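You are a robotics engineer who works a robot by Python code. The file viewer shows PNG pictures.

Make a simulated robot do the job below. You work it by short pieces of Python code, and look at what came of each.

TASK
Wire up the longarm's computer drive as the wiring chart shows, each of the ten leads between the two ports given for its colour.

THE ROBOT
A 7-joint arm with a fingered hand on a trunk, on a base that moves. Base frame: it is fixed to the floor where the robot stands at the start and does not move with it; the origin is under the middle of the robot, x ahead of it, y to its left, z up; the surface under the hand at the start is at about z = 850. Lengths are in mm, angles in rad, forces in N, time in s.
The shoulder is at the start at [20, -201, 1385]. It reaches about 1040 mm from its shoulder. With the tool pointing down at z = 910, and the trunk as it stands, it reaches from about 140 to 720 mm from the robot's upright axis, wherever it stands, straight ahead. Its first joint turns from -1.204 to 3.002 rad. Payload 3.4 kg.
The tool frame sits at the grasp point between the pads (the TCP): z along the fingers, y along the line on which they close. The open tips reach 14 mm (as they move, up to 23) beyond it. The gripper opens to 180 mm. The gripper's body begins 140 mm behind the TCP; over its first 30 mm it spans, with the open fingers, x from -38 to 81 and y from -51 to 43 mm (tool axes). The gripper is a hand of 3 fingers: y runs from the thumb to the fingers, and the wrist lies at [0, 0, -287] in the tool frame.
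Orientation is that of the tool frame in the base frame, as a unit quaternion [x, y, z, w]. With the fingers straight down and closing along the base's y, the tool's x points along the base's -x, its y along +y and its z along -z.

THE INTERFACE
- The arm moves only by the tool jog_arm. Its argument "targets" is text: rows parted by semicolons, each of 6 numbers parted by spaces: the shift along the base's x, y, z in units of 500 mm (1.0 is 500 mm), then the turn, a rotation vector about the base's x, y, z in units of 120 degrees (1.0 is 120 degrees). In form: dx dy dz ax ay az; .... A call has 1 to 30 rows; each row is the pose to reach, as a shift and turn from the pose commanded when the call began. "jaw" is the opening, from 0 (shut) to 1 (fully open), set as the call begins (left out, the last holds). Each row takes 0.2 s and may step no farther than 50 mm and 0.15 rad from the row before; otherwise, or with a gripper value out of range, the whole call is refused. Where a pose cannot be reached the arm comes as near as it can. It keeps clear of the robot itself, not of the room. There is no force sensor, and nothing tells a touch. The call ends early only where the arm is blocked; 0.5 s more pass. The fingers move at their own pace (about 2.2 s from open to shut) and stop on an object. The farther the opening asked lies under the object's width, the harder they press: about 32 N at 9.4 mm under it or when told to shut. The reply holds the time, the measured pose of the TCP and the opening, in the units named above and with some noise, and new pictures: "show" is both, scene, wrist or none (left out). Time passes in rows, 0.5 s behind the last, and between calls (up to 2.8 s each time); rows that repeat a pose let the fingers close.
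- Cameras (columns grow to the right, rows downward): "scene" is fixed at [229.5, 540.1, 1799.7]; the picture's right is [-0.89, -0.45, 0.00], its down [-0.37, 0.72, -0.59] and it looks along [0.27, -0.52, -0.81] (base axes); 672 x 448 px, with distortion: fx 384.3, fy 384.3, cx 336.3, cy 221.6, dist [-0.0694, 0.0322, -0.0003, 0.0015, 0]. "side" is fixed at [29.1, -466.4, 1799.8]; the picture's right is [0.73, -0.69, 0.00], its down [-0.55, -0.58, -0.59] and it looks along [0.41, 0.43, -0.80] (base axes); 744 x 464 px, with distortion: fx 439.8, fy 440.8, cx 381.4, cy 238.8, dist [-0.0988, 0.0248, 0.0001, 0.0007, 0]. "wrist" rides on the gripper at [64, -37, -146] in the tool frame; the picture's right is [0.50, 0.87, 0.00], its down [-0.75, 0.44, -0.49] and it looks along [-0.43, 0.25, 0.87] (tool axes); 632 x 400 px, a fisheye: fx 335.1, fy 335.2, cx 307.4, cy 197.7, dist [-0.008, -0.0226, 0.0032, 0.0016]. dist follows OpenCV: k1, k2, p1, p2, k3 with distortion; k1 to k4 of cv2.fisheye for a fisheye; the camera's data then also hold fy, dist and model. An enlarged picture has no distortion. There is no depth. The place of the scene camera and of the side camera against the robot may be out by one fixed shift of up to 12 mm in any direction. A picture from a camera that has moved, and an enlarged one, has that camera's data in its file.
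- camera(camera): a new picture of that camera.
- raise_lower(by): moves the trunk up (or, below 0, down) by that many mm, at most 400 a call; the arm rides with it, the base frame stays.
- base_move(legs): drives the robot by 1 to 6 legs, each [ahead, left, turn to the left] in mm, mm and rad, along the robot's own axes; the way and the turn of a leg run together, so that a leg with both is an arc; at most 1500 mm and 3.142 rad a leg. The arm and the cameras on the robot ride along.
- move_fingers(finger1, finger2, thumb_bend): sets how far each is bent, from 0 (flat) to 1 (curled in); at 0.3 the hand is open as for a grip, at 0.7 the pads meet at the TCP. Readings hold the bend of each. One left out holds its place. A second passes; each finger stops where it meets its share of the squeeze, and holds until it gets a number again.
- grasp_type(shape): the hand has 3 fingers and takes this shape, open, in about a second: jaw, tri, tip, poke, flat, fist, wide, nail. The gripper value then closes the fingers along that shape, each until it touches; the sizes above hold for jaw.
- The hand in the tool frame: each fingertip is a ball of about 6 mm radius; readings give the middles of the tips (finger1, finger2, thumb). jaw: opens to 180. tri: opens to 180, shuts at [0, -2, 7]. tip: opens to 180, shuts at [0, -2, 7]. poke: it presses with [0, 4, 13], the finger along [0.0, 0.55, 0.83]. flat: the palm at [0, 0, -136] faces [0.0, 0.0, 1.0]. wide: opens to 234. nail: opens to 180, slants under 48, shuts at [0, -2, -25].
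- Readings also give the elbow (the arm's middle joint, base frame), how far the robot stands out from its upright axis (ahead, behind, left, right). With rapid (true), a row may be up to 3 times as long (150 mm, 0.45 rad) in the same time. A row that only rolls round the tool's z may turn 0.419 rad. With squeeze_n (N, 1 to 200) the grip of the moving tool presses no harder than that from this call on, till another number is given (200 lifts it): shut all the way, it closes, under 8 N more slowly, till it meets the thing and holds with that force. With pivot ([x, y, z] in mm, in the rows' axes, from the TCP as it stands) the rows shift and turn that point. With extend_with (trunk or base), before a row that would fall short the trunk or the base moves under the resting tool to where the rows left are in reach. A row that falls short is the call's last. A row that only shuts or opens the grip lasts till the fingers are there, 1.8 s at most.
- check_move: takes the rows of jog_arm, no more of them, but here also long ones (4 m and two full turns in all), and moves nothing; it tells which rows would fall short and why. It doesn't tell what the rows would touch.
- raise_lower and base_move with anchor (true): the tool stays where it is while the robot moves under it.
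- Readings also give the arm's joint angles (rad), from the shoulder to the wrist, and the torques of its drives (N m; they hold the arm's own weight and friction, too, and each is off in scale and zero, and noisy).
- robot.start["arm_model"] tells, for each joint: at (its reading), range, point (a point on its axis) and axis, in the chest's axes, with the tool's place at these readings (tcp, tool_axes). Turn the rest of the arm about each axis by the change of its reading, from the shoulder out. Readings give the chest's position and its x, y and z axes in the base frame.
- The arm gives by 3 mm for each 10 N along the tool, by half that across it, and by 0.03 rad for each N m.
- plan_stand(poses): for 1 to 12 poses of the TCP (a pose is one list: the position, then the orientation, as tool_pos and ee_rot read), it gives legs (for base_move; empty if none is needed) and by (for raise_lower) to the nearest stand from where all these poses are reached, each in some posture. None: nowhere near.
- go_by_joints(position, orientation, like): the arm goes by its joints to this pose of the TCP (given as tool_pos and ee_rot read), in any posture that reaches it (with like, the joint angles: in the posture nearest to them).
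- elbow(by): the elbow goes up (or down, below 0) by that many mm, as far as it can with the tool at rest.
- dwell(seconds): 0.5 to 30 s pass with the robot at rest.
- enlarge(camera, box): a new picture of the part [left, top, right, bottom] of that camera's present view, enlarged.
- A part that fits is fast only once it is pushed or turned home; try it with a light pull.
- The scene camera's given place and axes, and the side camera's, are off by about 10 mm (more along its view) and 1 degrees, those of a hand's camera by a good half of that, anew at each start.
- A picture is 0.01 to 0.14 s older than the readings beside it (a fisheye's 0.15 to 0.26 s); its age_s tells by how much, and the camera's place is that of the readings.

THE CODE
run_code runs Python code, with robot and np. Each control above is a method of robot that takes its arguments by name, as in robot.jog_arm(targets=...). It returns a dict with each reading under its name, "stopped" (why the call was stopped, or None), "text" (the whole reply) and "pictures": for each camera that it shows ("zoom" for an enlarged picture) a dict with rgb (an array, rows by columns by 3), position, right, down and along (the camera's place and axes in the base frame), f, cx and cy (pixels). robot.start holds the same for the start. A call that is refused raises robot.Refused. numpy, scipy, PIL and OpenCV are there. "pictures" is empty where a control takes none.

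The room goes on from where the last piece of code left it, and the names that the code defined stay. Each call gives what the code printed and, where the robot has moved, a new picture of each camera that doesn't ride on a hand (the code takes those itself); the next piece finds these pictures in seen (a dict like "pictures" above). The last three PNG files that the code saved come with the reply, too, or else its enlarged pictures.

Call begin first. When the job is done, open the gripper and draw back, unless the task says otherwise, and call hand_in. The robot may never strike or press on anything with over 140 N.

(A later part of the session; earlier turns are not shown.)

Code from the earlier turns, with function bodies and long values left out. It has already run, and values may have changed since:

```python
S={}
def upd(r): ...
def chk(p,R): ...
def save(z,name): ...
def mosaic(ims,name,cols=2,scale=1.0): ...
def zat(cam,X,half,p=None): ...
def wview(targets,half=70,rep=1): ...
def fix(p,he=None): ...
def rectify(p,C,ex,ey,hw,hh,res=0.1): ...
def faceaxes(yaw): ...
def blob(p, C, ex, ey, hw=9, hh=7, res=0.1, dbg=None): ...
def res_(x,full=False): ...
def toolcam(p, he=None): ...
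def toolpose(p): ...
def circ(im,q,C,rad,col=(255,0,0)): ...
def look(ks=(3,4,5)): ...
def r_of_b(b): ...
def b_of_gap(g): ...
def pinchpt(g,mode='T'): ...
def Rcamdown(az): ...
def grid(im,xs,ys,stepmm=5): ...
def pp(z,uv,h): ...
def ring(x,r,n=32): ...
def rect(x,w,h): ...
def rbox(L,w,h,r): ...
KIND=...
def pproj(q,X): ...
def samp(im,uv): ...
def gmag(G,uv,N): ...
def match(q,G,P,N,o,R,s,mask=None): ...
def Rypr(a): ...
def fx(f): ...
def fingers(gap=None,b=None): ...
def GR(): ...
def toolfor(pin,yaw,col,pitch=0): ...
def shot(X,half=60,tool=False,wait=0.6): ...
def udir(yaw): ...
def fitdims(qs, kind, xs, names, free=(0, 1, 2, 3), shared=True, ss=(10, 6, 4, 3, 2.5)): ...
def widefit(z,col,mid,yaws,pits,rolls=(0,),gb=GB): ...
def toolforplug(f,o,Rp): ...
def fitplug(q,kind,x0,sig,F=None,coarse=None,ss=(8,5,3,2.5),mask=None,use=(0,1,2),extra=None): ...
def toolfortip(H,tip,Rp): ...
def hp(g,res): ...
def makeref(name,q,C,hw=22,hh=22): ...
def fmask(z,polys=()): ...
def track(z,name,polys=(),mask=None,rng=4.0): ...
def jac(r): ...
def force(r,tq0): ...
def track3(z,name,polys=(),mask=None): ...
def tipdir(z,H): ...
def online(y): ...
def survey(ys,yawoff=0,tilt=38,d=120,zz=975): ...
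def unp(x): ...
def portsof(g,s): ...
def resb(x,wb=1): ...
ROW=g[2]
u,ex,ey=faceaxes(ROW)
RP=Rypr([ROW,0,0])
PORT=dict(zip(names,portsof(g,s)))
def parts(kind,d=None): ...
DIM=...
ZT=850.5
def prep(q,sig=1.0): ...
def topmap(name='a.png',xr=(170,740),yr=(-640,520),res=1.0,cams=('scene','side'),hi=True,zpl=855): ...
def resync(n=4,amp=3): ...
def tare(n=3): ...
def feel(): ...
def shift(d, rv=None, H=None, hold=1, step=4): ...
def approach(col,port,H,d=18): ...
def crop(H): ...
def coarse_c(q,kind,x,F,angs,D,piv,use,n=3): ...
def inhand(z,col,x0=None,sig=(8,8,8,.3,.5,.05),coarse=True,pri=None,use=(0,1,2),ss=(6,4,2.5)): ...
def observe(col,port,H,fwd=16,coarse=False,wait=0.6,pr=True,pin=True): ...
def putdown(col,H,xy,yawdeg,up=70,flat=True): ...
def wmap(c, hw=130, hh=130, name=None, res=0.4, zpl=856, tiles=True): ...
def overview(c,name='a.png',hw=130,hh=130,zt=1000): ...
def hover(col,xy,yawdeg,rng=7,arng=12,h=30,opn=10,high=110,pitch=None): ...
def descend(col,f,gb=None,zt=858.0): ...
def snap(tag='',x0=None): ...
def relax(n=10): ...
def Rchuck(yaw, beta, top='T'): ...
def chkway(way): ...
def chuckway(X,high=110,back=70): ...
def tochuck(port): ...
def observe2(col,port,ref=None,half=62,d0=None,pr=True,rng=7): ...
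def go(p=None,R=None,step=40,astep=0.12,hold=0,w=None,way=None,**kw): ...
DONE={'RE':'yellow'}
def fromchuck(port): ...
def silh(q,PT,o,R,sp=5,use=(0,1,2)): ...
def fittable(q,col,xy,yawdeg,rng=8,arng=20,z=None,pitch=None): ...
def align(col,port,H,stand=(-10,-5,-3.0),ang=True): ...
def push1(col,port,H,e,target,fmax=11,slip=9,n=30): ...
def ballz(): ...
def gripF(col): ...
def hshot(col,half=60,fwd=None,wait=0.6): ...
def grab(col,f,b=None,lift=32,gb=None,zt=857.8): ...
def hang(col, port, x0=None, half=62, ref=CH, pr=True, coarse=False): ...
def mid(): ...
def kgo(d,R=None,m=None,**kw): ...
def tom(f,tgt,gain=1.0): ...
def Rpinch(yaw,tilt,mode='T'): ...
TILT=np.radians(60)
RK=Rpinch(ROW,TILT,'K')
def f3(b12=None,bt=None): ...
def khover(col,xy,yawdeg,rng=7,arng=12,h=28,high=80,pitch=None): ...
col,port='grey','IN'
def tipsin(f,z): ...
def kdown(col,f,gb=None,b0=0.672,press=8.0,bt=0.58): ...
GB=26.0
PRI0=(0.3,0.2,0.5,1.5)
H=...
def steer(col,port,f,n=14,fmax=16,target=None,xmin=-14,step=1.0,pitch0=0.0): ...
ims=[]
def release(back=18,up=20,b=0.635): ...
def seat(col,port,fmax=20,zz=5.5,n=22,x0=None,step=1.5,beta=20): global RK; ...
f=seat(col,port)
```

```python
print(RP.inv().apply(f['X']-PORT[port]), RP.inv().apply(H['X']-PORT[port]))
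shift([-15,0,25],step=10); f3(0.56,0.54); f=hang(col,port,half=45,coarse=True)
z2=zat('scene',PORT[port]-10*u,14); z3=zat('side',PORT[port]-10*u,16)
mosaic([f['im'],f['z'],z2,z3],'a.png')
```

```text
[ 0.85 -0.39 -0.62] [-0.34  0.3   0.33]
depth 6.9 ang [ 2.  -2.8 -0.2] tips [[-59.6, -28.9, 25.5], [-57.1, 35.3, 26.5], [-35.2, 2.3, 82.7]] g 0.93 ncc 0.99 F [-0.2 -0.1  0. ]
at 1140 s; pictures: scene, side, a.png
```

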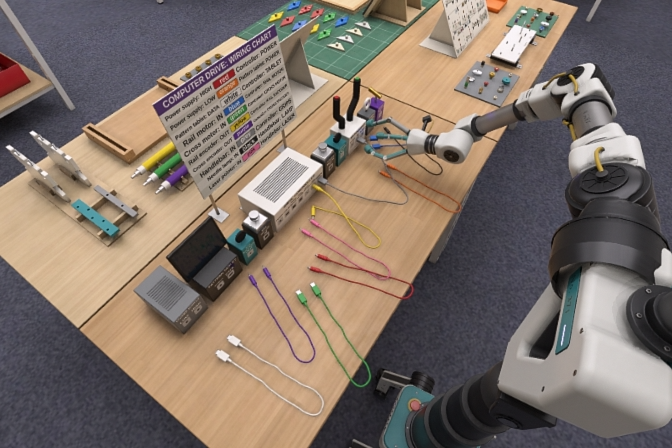

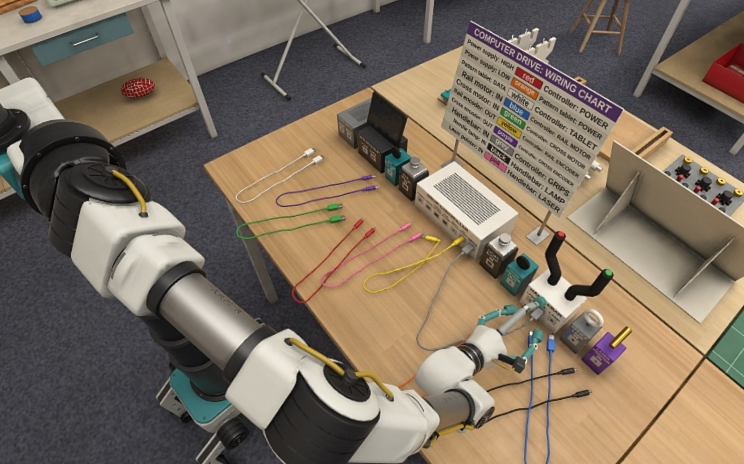

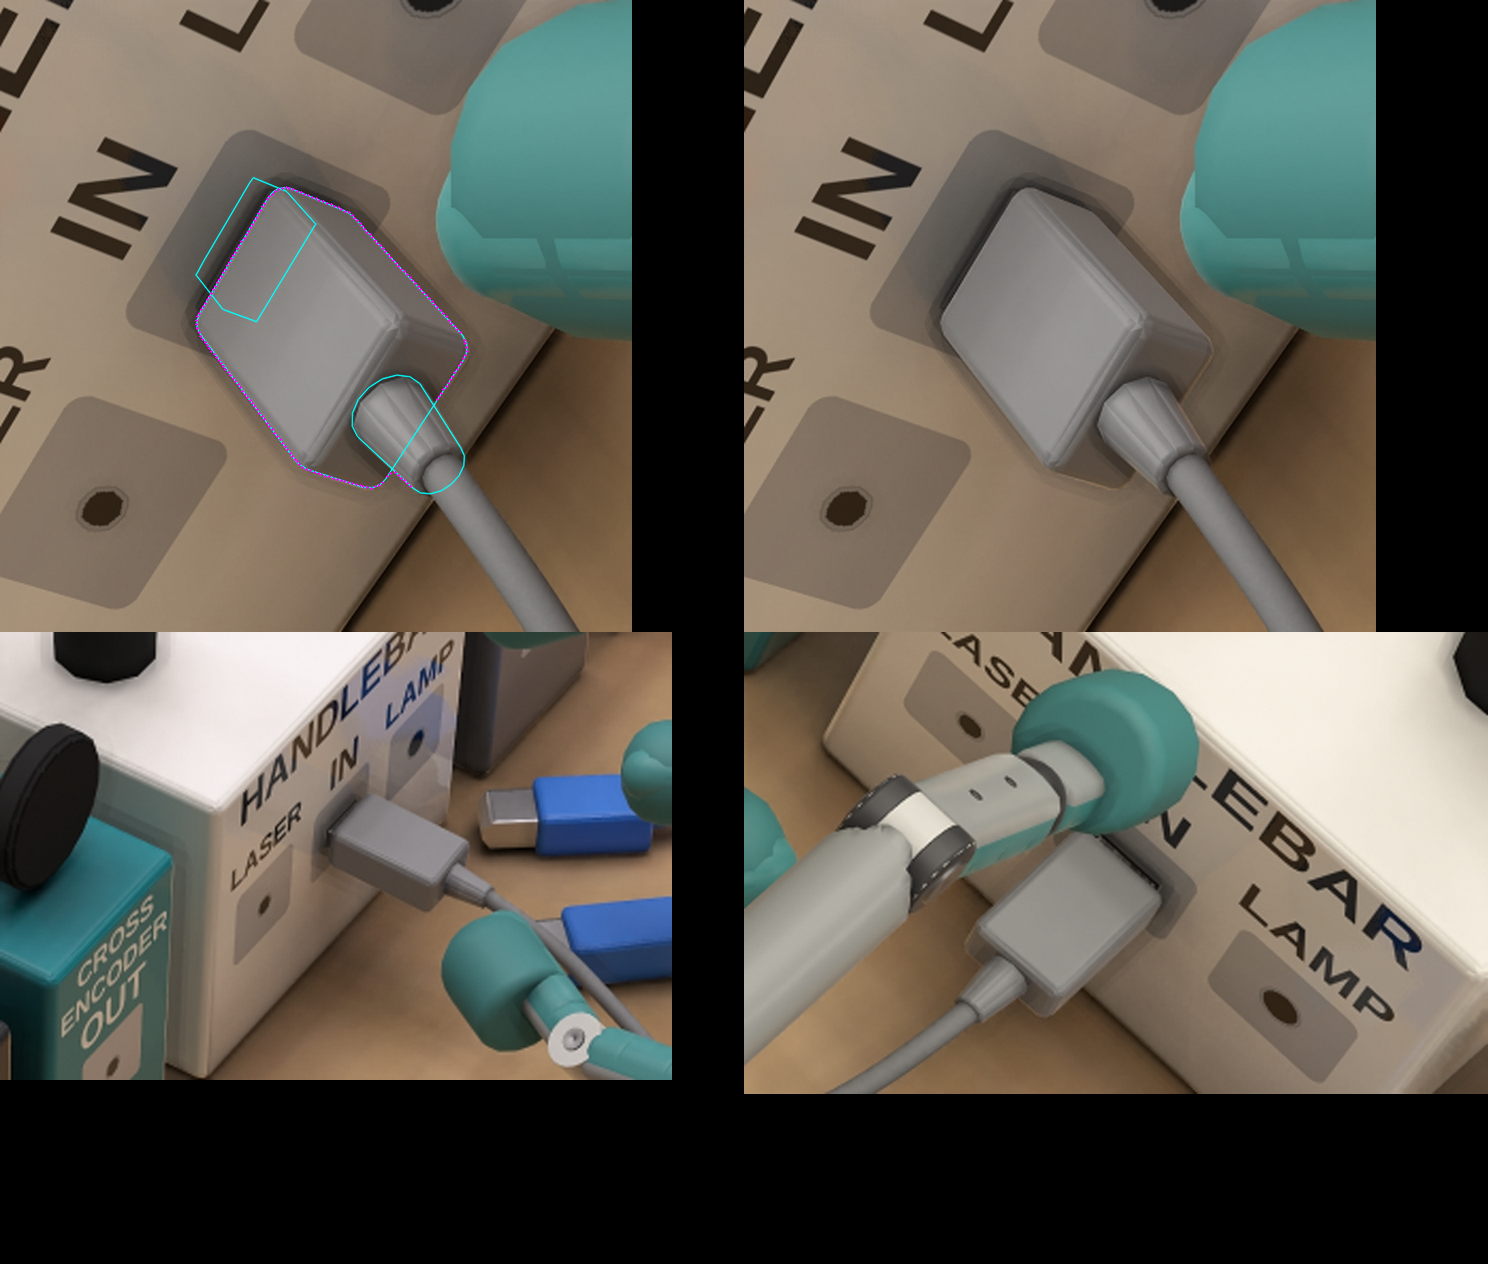

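```python
def seat(col,port,fmax=26,zz=6.5,n=26,x0=None,step=1.6,beta=20,fwig=15):
    global RK
    ims=[]; x0=np.array(S['hx'] if x0 is None else x0,float); RK=Rpinch(ROW,np.radians(90-beta),'K'); l=DIM[KIND[col]]['l']
    m12=np.array([0,3.7,7.]); f3(0.63,0.60); kgo([x0[0]-28-16,0,zz+8],m=m12,step=12,hold=1)
    f=hang(col,port,x0,half=58,coarse=True); ims.append(f['im'][100:560,100:560]); x0=f['x'].copy()
    f3(0.705,0.70); tp,tR=toolpose(f['z']); m=RP.inv().apply(tp+tR.apply(m12)-f['X']); tare(2)
    rear=f['x'][:3]+Rypr(f['x'][3:]).apply([-34,0,0])
    shift([f['x'][0]-28-8.5-m[0],0.5*rear[1]-m[1],0.5*rear[2]+zz-m[2]]); xs=[]; wy=0
    for i in range(n):
        p,z=shot(PORT[port]-16*u,55,wait=0.5); X,sc,vis=track3(z,port,silh(fix(z),parts(KIND[col]),PORT[port]+RP.apply(x0[:3]),RP)[3]); tp,tR=toolpose(z)
        m=RP.inv().apply(tp+tR.apply(mid())-X); F=feel(); xs.append('%.1f/%.1f:%.0f,%.0f'%(m[0],m[2],F[0],F[2]))
        if F[0]>fmax or m[0]>-29: break
        w2=(1.2 if wy<=0 else -1.2) if F[0]>fwig else 0
        shift([step,w2-wy,0]); wy=w2
    print(' '.join(xs)); ims.append(z['rgb'][100:560,100:560])
    if wy: shift([0,-wy,0])
    relax(14); shift([-8,0,7]); f3(0.62,0.58); f=hang(col,port,[0,0,0,0,0,0],half=55,coarse=True); ims.append(f['im'][100:560,100:560]); f['gap']=l-f['depth']; print('GAP %.1f'%f['gap'])
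    mosaic(ims,'a.png',cols=3); return f
f=seat(col,port,fmax=28)
```

```text
depth 6.9 ang [ 2.1 -3.   0.1] tips [[-46.8, -17.3, 9.9], [-44.9, 21.5, 9.5], [-29.0, 1.3, 45.5]] g 0.81 ncc 0.98 F [-0.6 -0.5  0.3]
-38.1/6.5:-1,1 -37.0/6.5:-0,0 -37.2/6.8:4,-1 -35.6/7.5:6,-2 -35.5/8.0:6,-2 -33.5/6.4:13,-3 -27.4/8.8:0,-3
depth 7.4 ang [ 2.4 -3.9 -0. ] tips [[-36.9, -20.4, 8.0], [-35.0, 21.1, 7.7], [-18.8, -0.2, 51.3]] g 0.85 ncc 0.98 F [ 0.2  0.1 -0.2]
GAP 1.6
at 1158 s; pictures: scene, side, a.png
```

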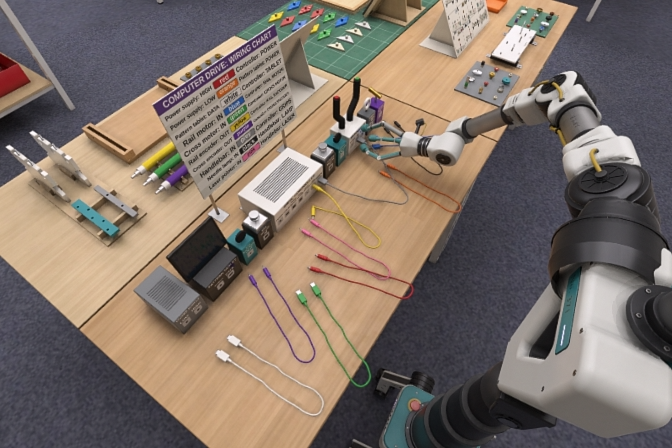

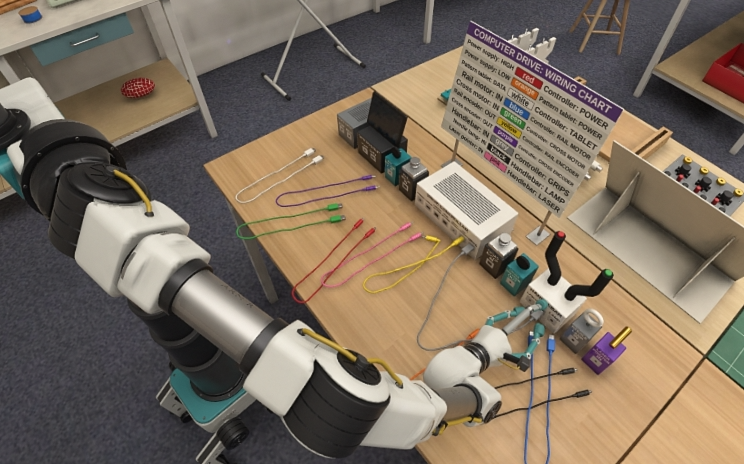

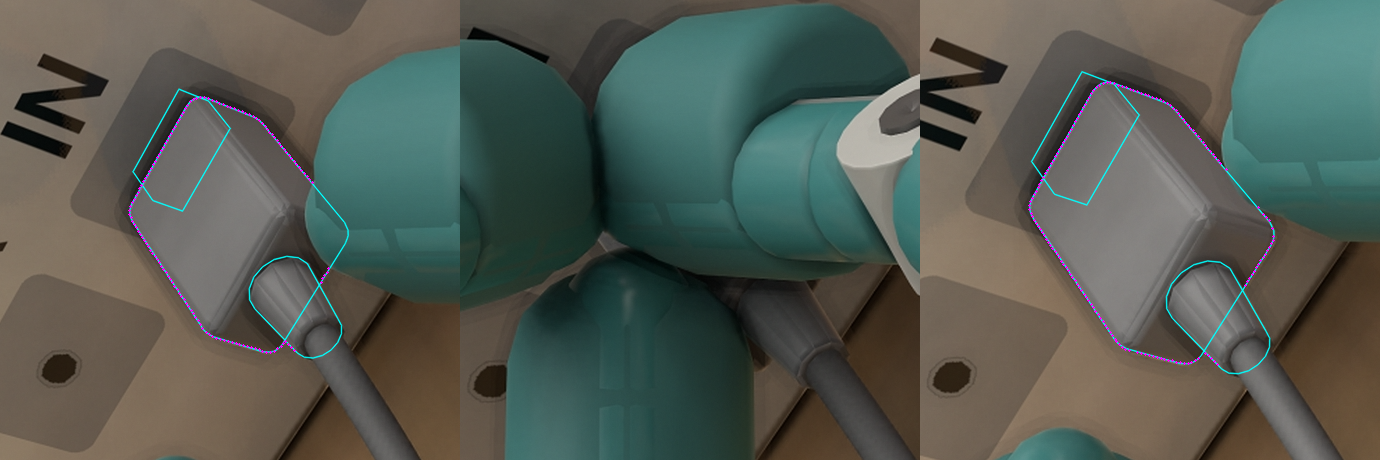

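```python
def fork(col,port,fmax=26,zz=0.0,n=26,x0=None,step=1.5,beta=20,fwig=15,b=0.697,gapok=0.35):
    global RK
    ims=[]; x0=np.array(S['hx'] if x0 is None else x0,float); RK=Rpinch(ROW,np.radians(90-beta),'K'); l=DIM[KIND[col]]['l']
    m12=np.array([0,4.2,7.]); f3(0.655,0.59); kgo([x0[0]-28-11,0,zz+12],m=m12,step=12); kgo([x0[0]-28-11,0,zz+3],m=m12,step=6,hold=1)
    f=hang(col,port,x0,half=58,coarse=True); ims.append(f['im'][100:560,100:560])
    tp,tR=toolpose(f['z']); m=RP.inv().apply(tp+tR.apply(m12)-f['X']); rear=f['x'][:3]+Rypr(f['x'][3:]).apply([-34,0,0])
    shift([f['x'][0]-28-9-m[0],rear[1]-m[1],rear[2]+zz-m[2]]); f3(b); tare(2); wy=0; hit=0
    for i in range(n):
        f=hang(col,port,half=58,coarse=True); F=f['F']; m=f['tips'][:2].mean(0)
        if f['depth']>l-gapok and F[0]>12: hit+=1
        if F[0]>fmax or m[0]>-28.5 or hit>=3 or abs(m[2])>7: break
        w2=(1.0 if wy<=0 else -1.0) if F[0]>fwig else 0; ea=np.radians(f['ang'][:2])*36*(F[0]>3)
        shift([step,w2-wy+np.clip(0.3*ea[0],-.5,.5),np.clip(-0.3*ea[1],-.5,.5)*(m[2]<3)]); wy=w2
    ims.append(f['im'][100:560,100:560])
    if wy: shift([0,-wy,0])
    relax(14); f3(0.645); shift([-8,0,9]); f=hang(col,port,half=55,coarse=True); ims.append(f['im'][100:560,100:560]); f['gap']=l-f['depth']; print('GAP %.1f'%f['gap'])
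    mosaic(ims,'a.png',cols=3); return f
shift([-6,0,6]); f=fork(col,port,fmax=28)
```

```text
depth 7.4 ang [ 2.4 -4.2 -0. ] tips [[-40.7, -13.7, 2.2], [-38.4, 16.3, 1.0], [-22.4, 0.1, 39.4]] g 0.84 ncc 0.98 F [-0.8 -0.2  0.4]
depth 7.7 ang [ 2.7 -2.8  0.1] tips [[-37.5, -8.2, -0.6], [-38.0, 8.7, -0.8], [-23.9, -0.6, 33.1]] g 0.70 ncc 0.97 F [ 0.1  0.2 -0.1]
depth 7.7 ang [ 3.2 -2.9  0.2] tips [[-38.7, -7.6, -0.1], [-37.6, 8.6, -0.6], [-23.5, -0.7, 33.3]] g 0.69 ncc 0.98 F [ 2.2  0.2 -0.3]
depth 7.6 ang [ 3.1 -3.9  0.1] tips [[-38.0, -7.5, -0.3], [-36.9, 8.7, -0.8], [-22.2, -0.7, 32.7]] g 0.70 ncc 0.98 F [ 4.3  0.3 -0.8]
depth 7.7 ang [ 2.7 -3.9 -0. ] tips [[-36.0, -7.4, -1.5], [-35.8, 6.9, -0.2], [-21.0, -0.6, 33.0]] g 0.68 ncc 0.98 F [ 5.3  0.2 -0.5]
depth 7.9 ang [ 0.  -2.9 -0.9] tips [[-34.6, -9.6, -1.7], [-33.7, 7.6, -2.8], [-20.3, -1.4, 33.3]] g 0.66 ncc 0.98 F [ 4.3 -0.7 -0.6]
depth 8.6 ang [-2.4  0.7 -1.7] tips [[-35.2, -8.5, -1.5], [-35.0, 8.2, -1.8], [-22.6, -2.8, 31.4]] g 0.67 ncc 0.98 F [ 9.3 -1.1 -0.5]
depth 8.4 ang [ 0.4 -3.9 -1.1] tips [[-32.2, -9.5, -2.9], [-33.7, 9.5, -0.8], [-18.5, 0.4, 33.0]] g 0.73 ncc 0.98 F [10.9 -3.5 -0.8]
depth 8.5 ang [ 0.5 -3.5 -1.2] tips [[-32.1, -9.4, -2.8], [-34.2, 9.9, -1.8], [-18.6, 0.4, 33.2]] g 0.71 ncc 0.99 F [10.7 -3.9  0.5]
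depth 9.2 ang [-1.4  0.7 -2.8] tips [[-33.4, -10.7, -3.3], [-33.0, 9.1, -2.4], [-21.4, -2.6, 30.8]] g 0.75 ncc 0.98 F [14.5 -2.6  1. ]
depth 9.2 ang [-1.1  0.3 -3.1] tips [[-33.4, -10.5, -3.5], [-32.9, 9.3, -2.5], [-21.1, -2.7, 30.6]] g 0.73 ncc 0.98 F [18.4 -3.  -0. ]
depth 9.2 ang [-0.9  0.3 -3.2] tips [[-33.3, -10.4, -3.4], [-32.6, 9.7, -3.7], [-20.9, -2.7, 30.7]] g 0.73 ncc 0.98 F [20.4 -2.8 -0.2]
depth 9.2 ang [-0.1  3.4 -1.4] tips [[-47.5, -18.3, -0.4], [-47.3, 16.0, 0.0], [-35.3, -2.3, 40.9]] g 0.90 ncc 0.98 F [-0.9  0.7  0. ]
GAP -0.1
at 1186 s; pictures: scene, side, a.png
```

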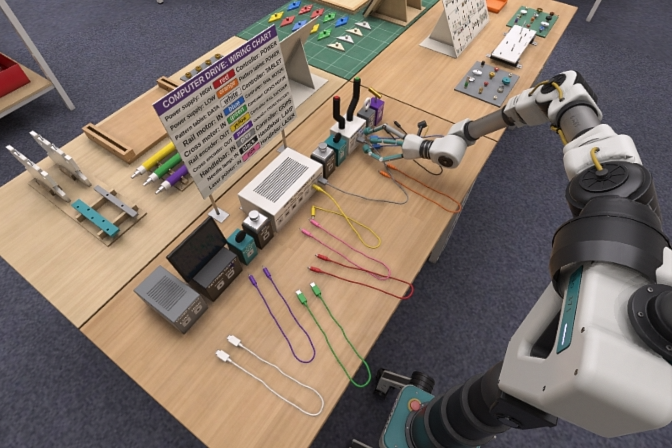

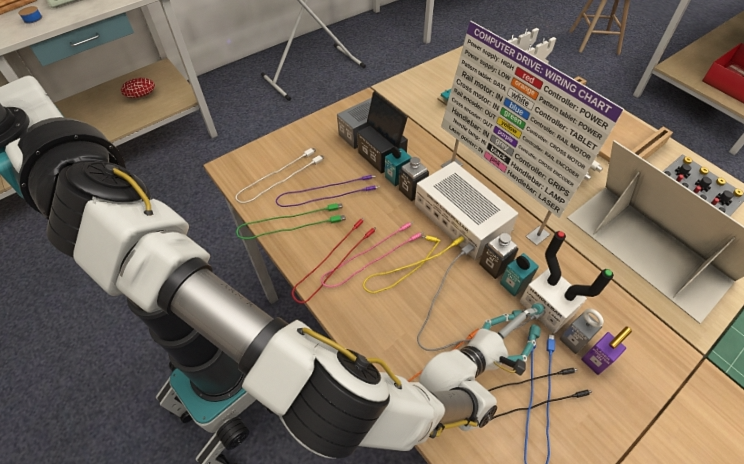

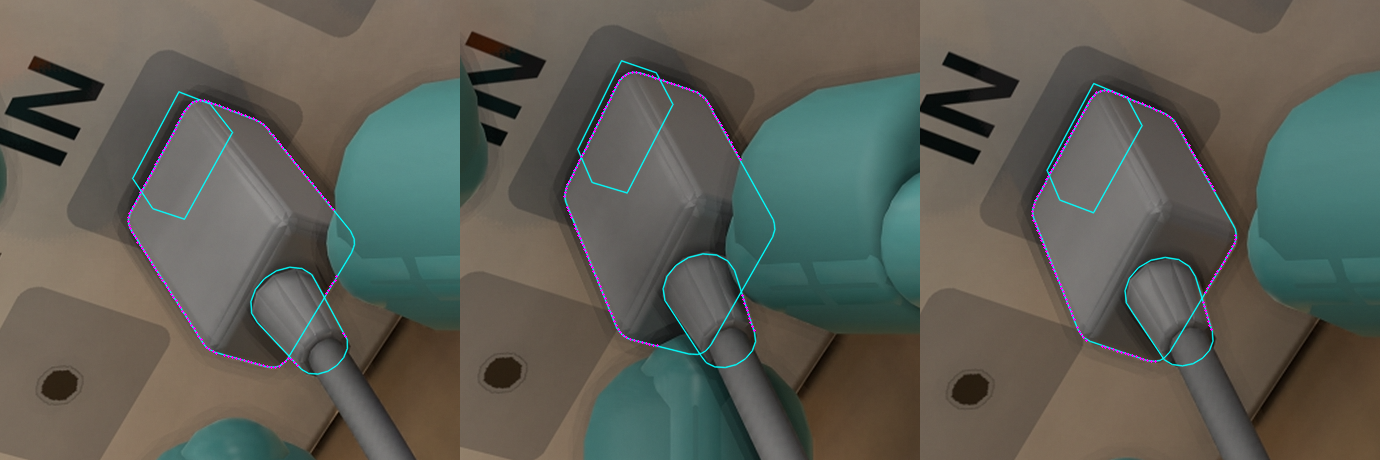

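```python
DONE['IN']='grey'
shift([-25,0,40],step=10); go(S['p']+[-20,60,120],Rpinch(ROW,TILT,'K'))
topmap('a.png',xr=(170,740),yr=(-760,520))
zs=[zat('side',[480,-560,853],55),zat('side',[450,20,853],45)]
mosaic(zs,'b.png')
```

```text
at 1189 s; pictures: scene, side, a.png, b.png
```

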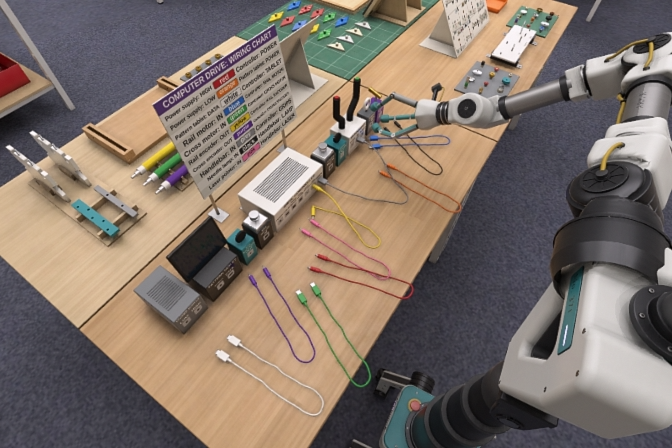

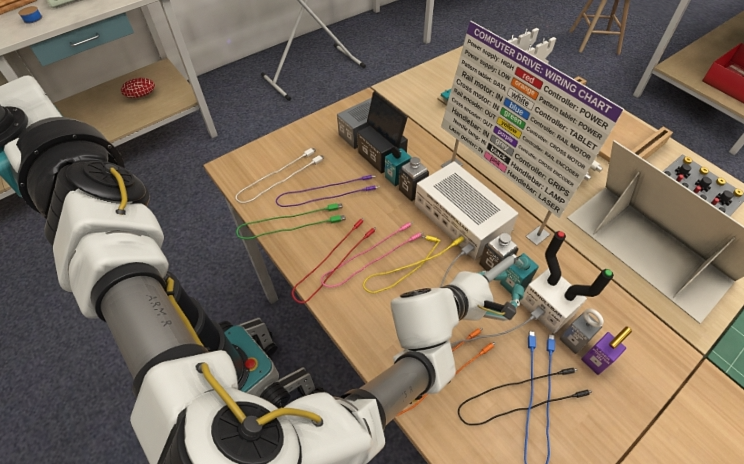

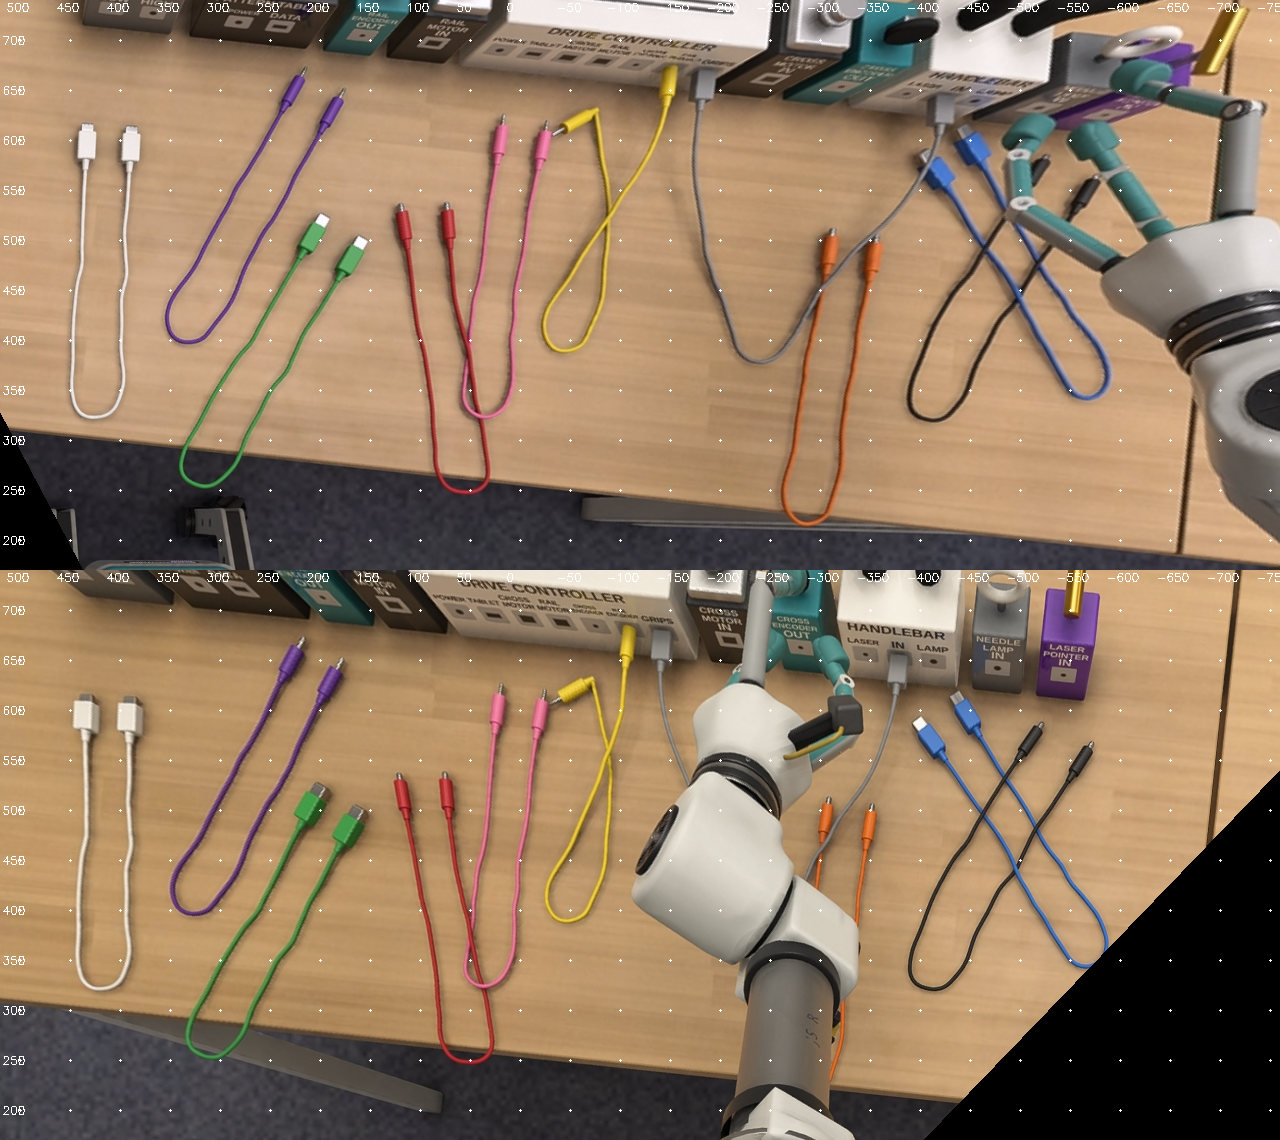

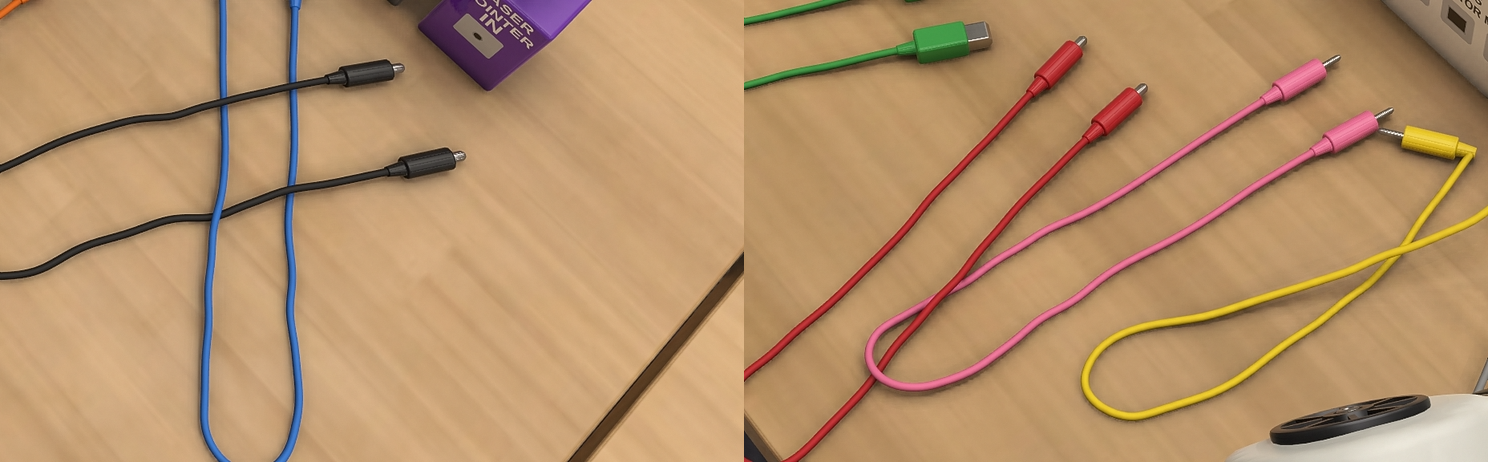

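```python
ROUND=('jack','barrel')
def kpick(col,xy,yawdeg,sq=None,gb=None,press=None,rng=7,arng=12,lift=34,pitch=None,f=None,bt=0.615):
    global GB,PRI0,ims
    rd=KIND[col] in ROUND; S['gw']=None; GB=gb or (21.0 if rd else 22.0); sq=sq or (17 if rd else 24); w=DIM[KIND[col]]['w']
    f=f or khover(col,xy,yawdeg,rng=rng,arng=arng,pitch=pitch); ims=[f['im']]
    if f['good']<0.5: save(f['im'],'a.png'); raise Exception('poor fit')
    b0=b_of_gap(w+(5.5 if rd else 7)); f1=kdown(col,f,b0=b0,press=press or (7.5 if rd else 6),bt=bt); ims.append(f1['im'])
    go(hold=1,squeeze_n=sq); f3(0.76); robot.dwell(seconds=0.6)
    go(S['p']+[0,0,8],step=2); r=go(S['p']+[0,0,lift-8],step=6,hold=2)
    T=np.array(r['fingertips'][:2]); Fo,FR=gripF(col); m=FR.inv().apply(T.mean(0)-Fo)
    PRI0=(0.2,m[2]-1.5,0.5,2.0)
    p,z=hshot(col); H=inhand(z,col,[GB+3,0,m[2]-1.5,0,0,0],pri=PRI0); H['pri']=PRI0; ims.append(H['im'])
    print('held',fx(H),np.round(H['at'],1),'balls',np.round(m,1),T.tolist(),r['bend'][:2]); H['full']=p; H['from']=f1
    mosaic(ims,'a.png',cols=3,scale=0.75); return H
def kdown(col,f,gb=None,b0=0.672,press=8.0,bt=0.58):
    gb=gb or GB; yaw=f['x'][3]; pin=f['o']+f['R'].apply([-gb,0,0]); pin[2]=ZT+6.8
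    f3(b0,bt); m=pinchpt(2*(0.866*r_of_b(b0)-6)); R=Rpinch(yaw,TILT,'K'); P=pin-R.apply(m)-1.5*udir(yaw)
    go(P+[0,0,22],R,step=10,hold=1); tare(2)
    go(P+[0,0,9],R,step=6,hold=1)
    p,z=hshot(col); f0=fittable(fix(z),col,f['o'][:2],np.degrees(yaw),rng=3,arng=4,z=f['o'][2],pitch=None if f.get('pitch') is None else [np.degrees(f['x'][4])])
    if f0['good']>0.35:
        tp,tR=toolpose(z); d=f0['o']+f0['R'].apply([-gb-1.5,0,0])-(tp+tR.apply(m)); d[2]=0
        if np.linalg.norm(d)<5: P=P+0.6*d
    else: f0=f
    go(P+[0,0,1],R,step=4,hold=1); s=''
    for i in range(8):
        go(S['p']+[0,0,-1],hold=1); F=feel(); s+=' %.1f'%F[2]
        if F[2]<-press: break
    p,z=hshot(col); f1=fittable(fix(z),col,f0['o'][:2],np.degrees(yaw),rng=2,arng=4,z=f['o'][2]); print('down',fx(f1),np.round(tipsin(f1,z)[:2],1).tolist(),s)
    return f1
col='red'
H=kpick(col,(528,73),6)
```

```text
hover [527.81  73.87 856.44] ypr [ 4.95  0.07 -0.01] good 0.97 rms 0.37 sync [ 0.59 -0.72 -0.47] elbow [140.5, -258.1, 1191.4]
down [527.51  74.48 856.44] ypr [4.99 0.04 0.  ] good 0.89 rms 0.41 [[-23.0, -15.2, 0.5], [-22.2, 15.5, 0.5]]  -1.6 -3.9 -5.9 -8.4
held [28.97 -1.49 12.82] ypr [-3.35 -6.81  0.  ] good 0.03 rms 0.38 [0.2 9.4] balls [-0.9 -5.  10.9] [[3.9, 3.1, 4.1], [6.1, -7.3, -2.6]] [0.71, 0.75]
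at 1213 s; pictures: scene, side, a.png
```

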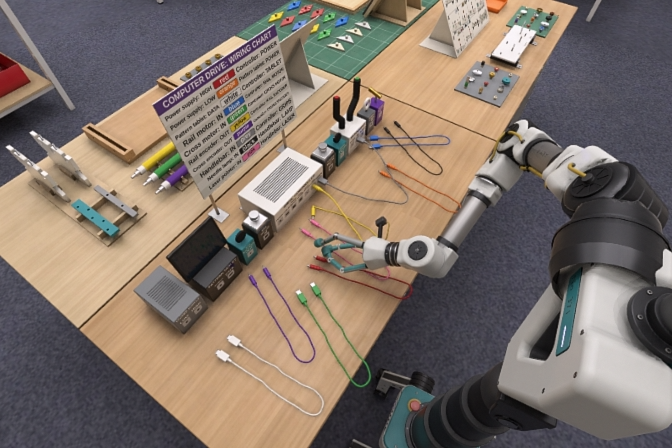

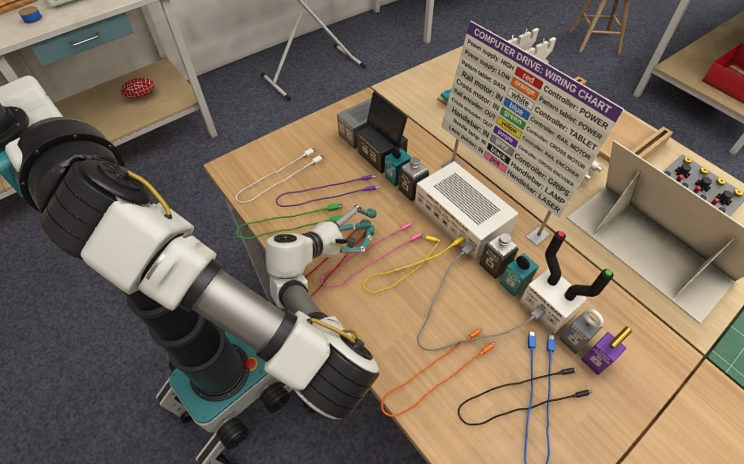

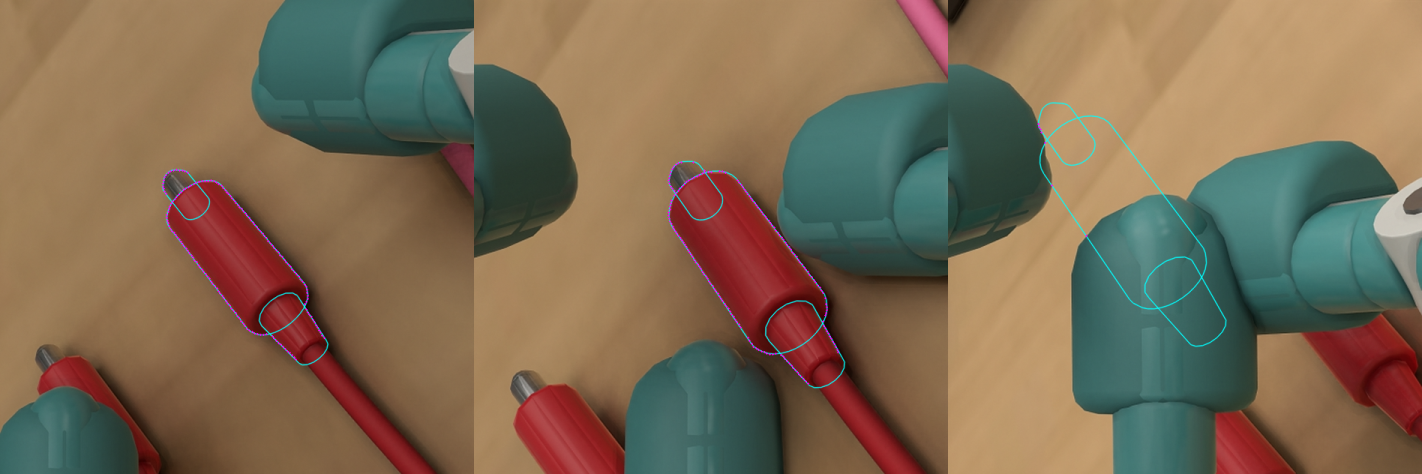

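```python
def kclose(col,f1,sq,lift=34,num=0.74):
    global PRI0
    go(hold=1,squeeze_n=sq); f3(num); r=upd(robot.dwell(seconds=0.6)); print('closed',r['fingertips'][:2],np.round(feel(),1))
    p,z=hshot(col,wait=0); ims.append(z['rgb'])
    go(S['p']+[0,0,8],step=2); r=go(S['p']+[0,0,lift-8],step=6,hold=2)
    T=np.array(r['fingertips'][:2]); Fo,FR=gripF(col); m=FR.inv().apply(T.mean(0)-Fo)
    PRI0=(0.2,m[2]-1.5,0.5,2.0)
    p,z=hshot(col); H=inhand(z,col,[GB+3,0,m[2]-1.5,0,0,0],pri=PRI0); H['pri']=PRI0; ims.append(H['im'])
    print('held',fx(H),np.round(H['at'],1),'balls',np.round(m,1),T.tolist(),r['bend'][:2]); H['full']=p; H['from']=f1
    return H
def kpick(col,xy,yawdeg,sq=None,gb=None,press=None,rng=7,arng=12,lift=34,pitch=None,f=None,bt=0.615,tilt=None,num=0.74):
    global GB,TILT,ims
    rd=KIND[col] in ROUND; S['gw']=None; GB=gb or (21.0 if rd else 22.0); sq=sq or (13 if rd else 24); w=DIM[KIND[col]]['w']
    TILT=np.radians(tilt or (48 if rd else 60))
    f=f or khover(col,xy,yawdeg,rng=rng,arng=arng,pitch=pitch); ims=[f['im']]
    if f['good']<0.5: save(f['im'],'a.png'); raise Exception('poor fit')
    b0=b_of_gap(w+(5.5 if rd else 7)); f1=kdown(col,f,b0=b0,press=press or (7.5 if rd else 6),bt=bt); ims.append(f1['im'])
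    H=kclose(col,f1,sq,lift,num); mosaic(ims,'a.png',cols=4,scale=0.6); return H
f3(0.6); H=kpick(col,(528,74),5)
```

```text
hover [526.82  81.1  856.44] ypr [6.67 0.05 0.  ] good 0.75 rms 0.61 sync [-0.33 -0.03  0.12] elbow [155.3, -260.0, 1204.1]
down [528.8   81.2  856.45] ypr [6.73 0.05 0.02] good 0.90 rms 0.44 [[-21.9, -12.4, 1.6], [-21.2, 14.2, 1.7]]  -0.8 -4.6 -5.5 -6.4 -8.3
closed [[9.8, 3.2, 4.8], [-10.7, 3.9, 3.3]] [ 0.5  0.1 -0.1]
held [23.92  1.44  2.93] ypr [2.77 0.37 0.  ] good 0.73 rms 0.44 [0.3 3.1] balls [0.  0.4 4.5] [[9.8, 3.2, 4.8], [-10.7, 3.9, 3.3]] [0.69, 0.69]
at 1236 s; pictures: scene, side, a.png
```

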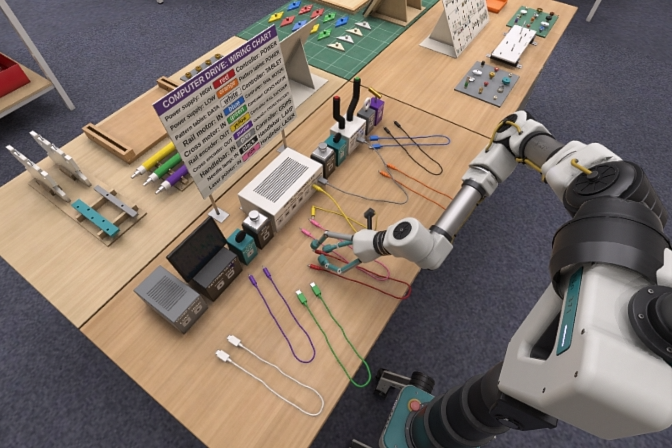

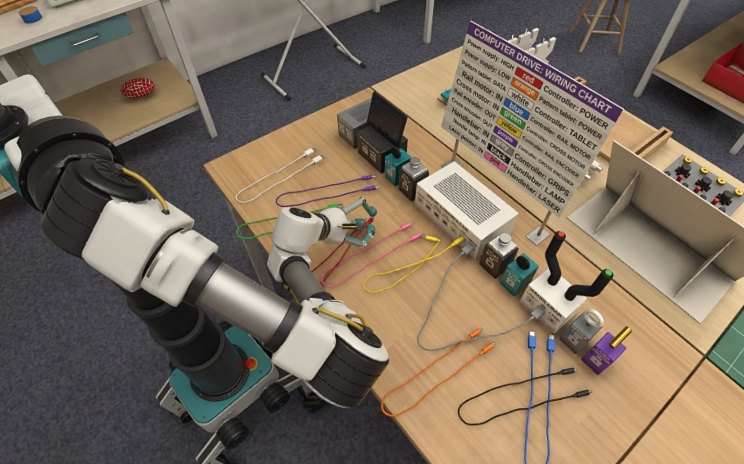

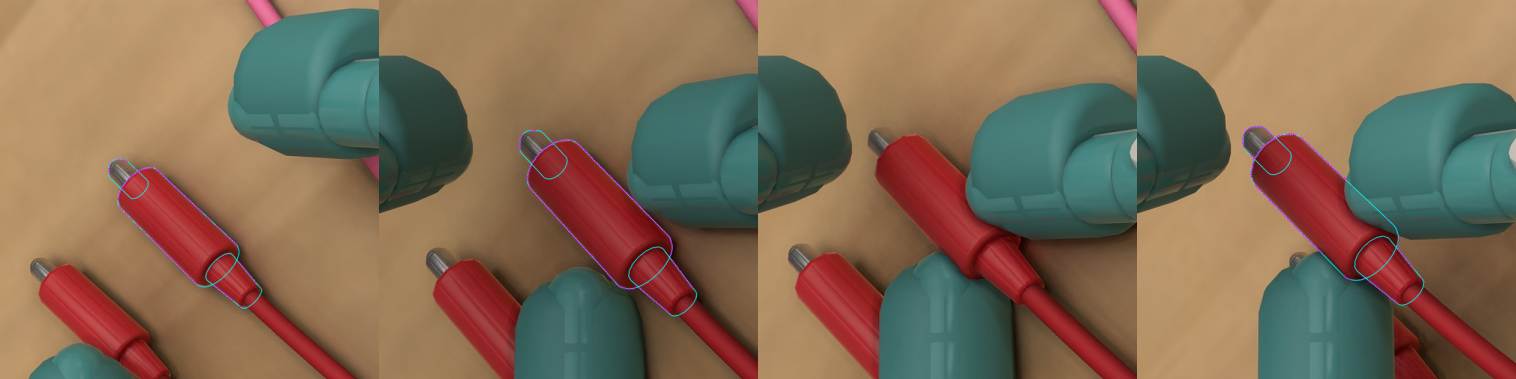

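```python
def kput(col,H,xy,yawdeg,up=45,hi=None):
    Hn=dict(H); x=H['x'].copy(); x[5]=0; x[4]=0; Hn['R']=gripF(col)[1]*Rypr(x[3:]); w=DIM[KIND[col]]['w']
    P,R=toolforplug(Hn,[xy[0],xy[1],ZT+6],Rypr([np.radians(yawdeg),0,0]))
    T=np.array(S['last']['fingertips'][:2]); zb=(P+R.apply(T))[:,2].min(); P=P+[0,0,ZT+7.5-zb]
    zt=max(S['p'][2],P[2]+15) if hi is None else P[2]+hi
    go(np.r_[P[:2],zt],R,step=14,astep=0.07); go(P+[0,0,6],R,step=10); go(P,R,step=3,hold=1)
    f3(b_of_gap(w+6)); go(P+[0,0,up],step=10)
kput(col,H,(527,13),-8,up=60)
f3(0.5,0.5); robot.dwell(seconds=0.6)
z=zat('side',[470,20,853],48); z2=zat('scene',[470,20,853],48); mosaic([z,z2],'a.png')
```

```text
at 1244 s; pictures: scene, side, a.png
```

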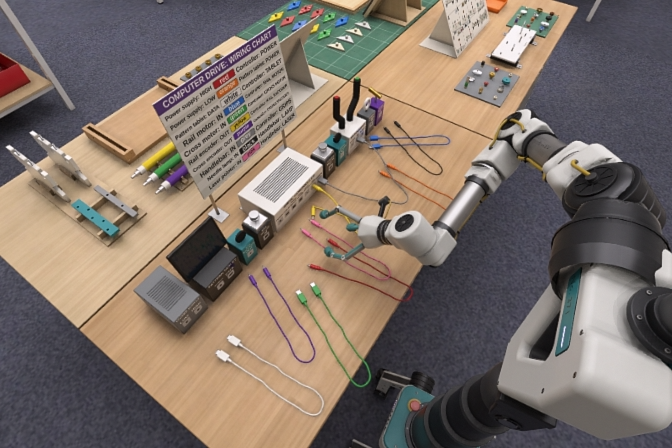

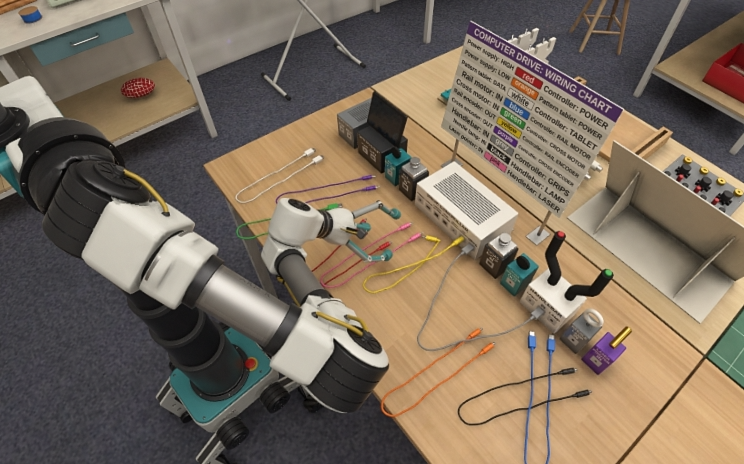

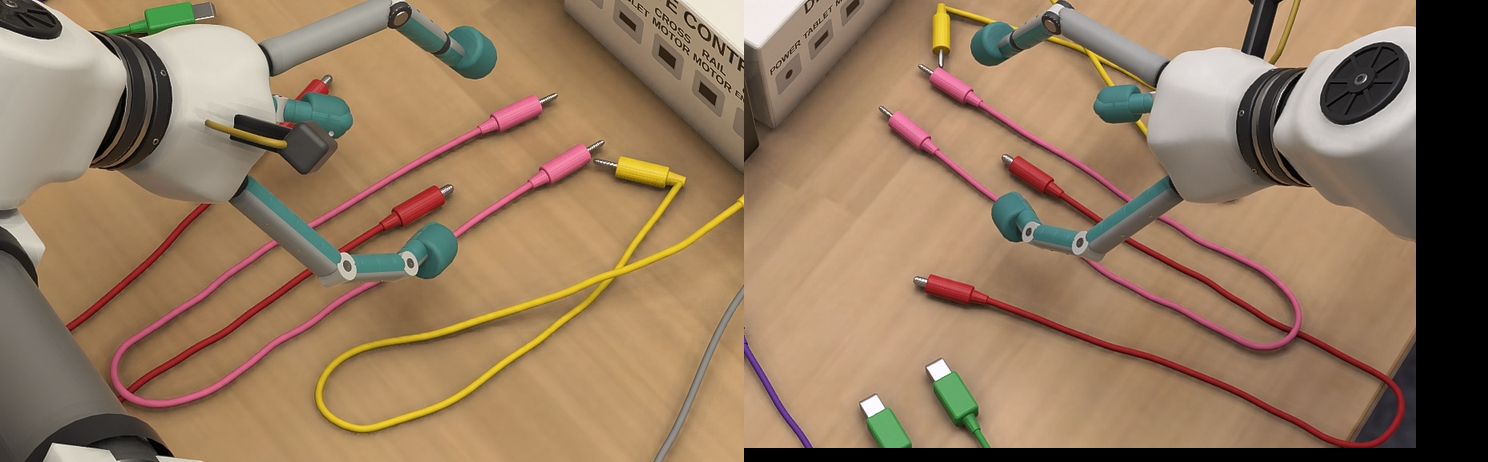

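```python
topmap('a.png',xr=(150,740),yr=(-1150,-450),cams=('scene',))
TILT=np.radians(48); R=Rpinch(ROW,TILT,'K')
for w in ([[590,20,950],[450,30,1150]],[[590,20,950],[450,30,1150],[480,-5,1340]],[[590,20,950],[450,30,1150],[480,-5,1340],[520,-18,1540]],[[590,20,950],[450,30,1150],[480,-5,1340],[520,-18,1540],[480,-300,1540]]):
    print(chkway([(p,R) for p in w]))
```

```text
would fall short: row 2 (row 2: joint 4, 7 at its end (1 is at the shoulder); short by 83.0 mm and 0.0 rad; the last pose is in reach with the trunk moved by -150.0 mm; with extend_with the robot looks for a place from which the rows are in reach)
would fall short: row 2, 3 (row 2: joint 4, 7 at its end (1 is at the shoulder); short by 83.0 mm and 0.0 rad; another posture of the arm reaches the last pose; with extend_with the robot looks for a place from which the rows are in reach)
would fall short: row 2, 3, 4 (row 2: joint 4, 7 at its end (1 is at the shoulder); short by 83.0 mm and 0.0 rad; another posture of the arm reaches the last pose; with extend_with the robot looks for a place from which the rows are in reach)
would fall short: row 2, 3, 4, 5 (row 2: joint 4, 7 at its end (1 is at the shoulder); short by 83.0 mm and 0.0 rad; another posture of the arm reaches the last pose; with extend_with the robot looks for a place from which the rows are in reach)
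at 1244 s; pictures: scene, side, a.png
```

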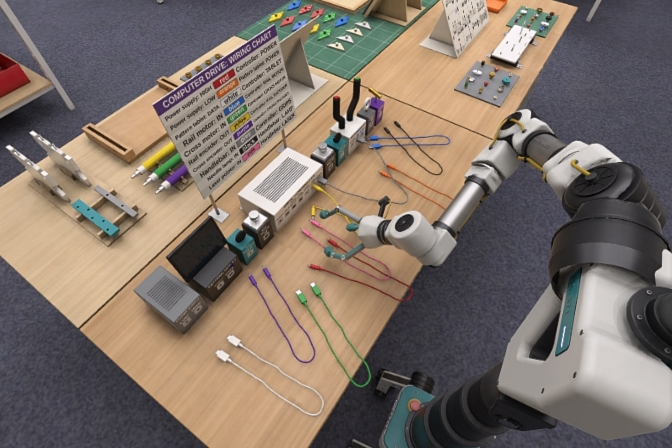

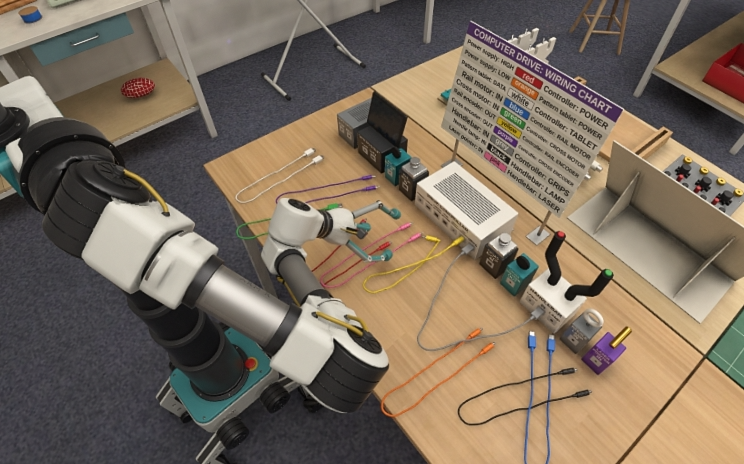

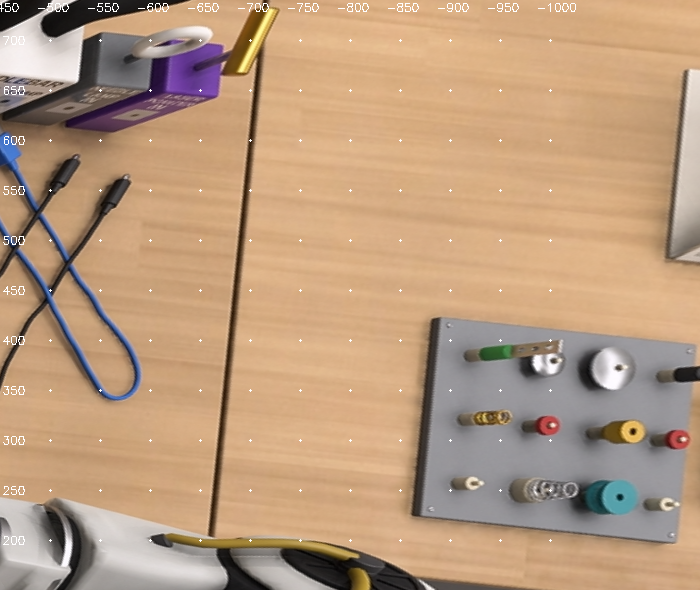

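```python
by=S['last']['robot x, y, heading'][1]
for tl in (48,60):
  R=Rpinch(ROW,np.radians(tl),'K')
  for ry in (-350,-450,-550):
    for x in (450,520):
        w=[[590,by+ry,950],[x,by+ry,1150],[x,by+ry,1340],[x+20,by+ry,1540],[x+20,by+ry,1440],[x-60,by+ry,1250],[x-60,by+ry,1100],[590,by+ry,900]]
        print(tl,ry,x,chkway([(p,R) for p in w])[:110])
```

```text
48 -350 450 would fall short: row 2, 3, 4, 5, 6, 7, 8 (row 2: joint 2, 4 at its end (1 is at the shoulder); short by 26.0 
48 -350 520 would fall short: row 3, 4, 6, 7, 8 (row 3: joint 4, 6 at its end (1 is at the shoulder); short by 161.0 mm an
48 -450 450 would fall short: row 3, 4, 5, 6, 7, 8 (row 3: joint 2, 4 at its end (1 is at the shoulder); short by 44.0 mm 
48 -450 520 every row is in reach
48 -550 450 every row is in reach
48 -550 520 every row is in reach
60 -350 450 would fall short: row 2, 3, 4, 5, 6, 7, 8 (row 2: joint 4 at its end (1 is at the shoulder); short by 60.0 mm 
60 -350 520 would fall short: row 3, 4, 6, 7, 8 (row 3: joint 2, 4 at its end (1 is at the shoulder); short by 12.0 mm and
60 -450 450 would fall short: row 4, 6, 7 (row 4: joint 2, 4 at its end (1 is at the shoulder); short by 159.0 mm and 0.0 
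60 -450 520 every row is in reach
60 -550 450 every row is in reach
60 -550 520 every row is in reach
at 1244 s; pictures: scene, side
```

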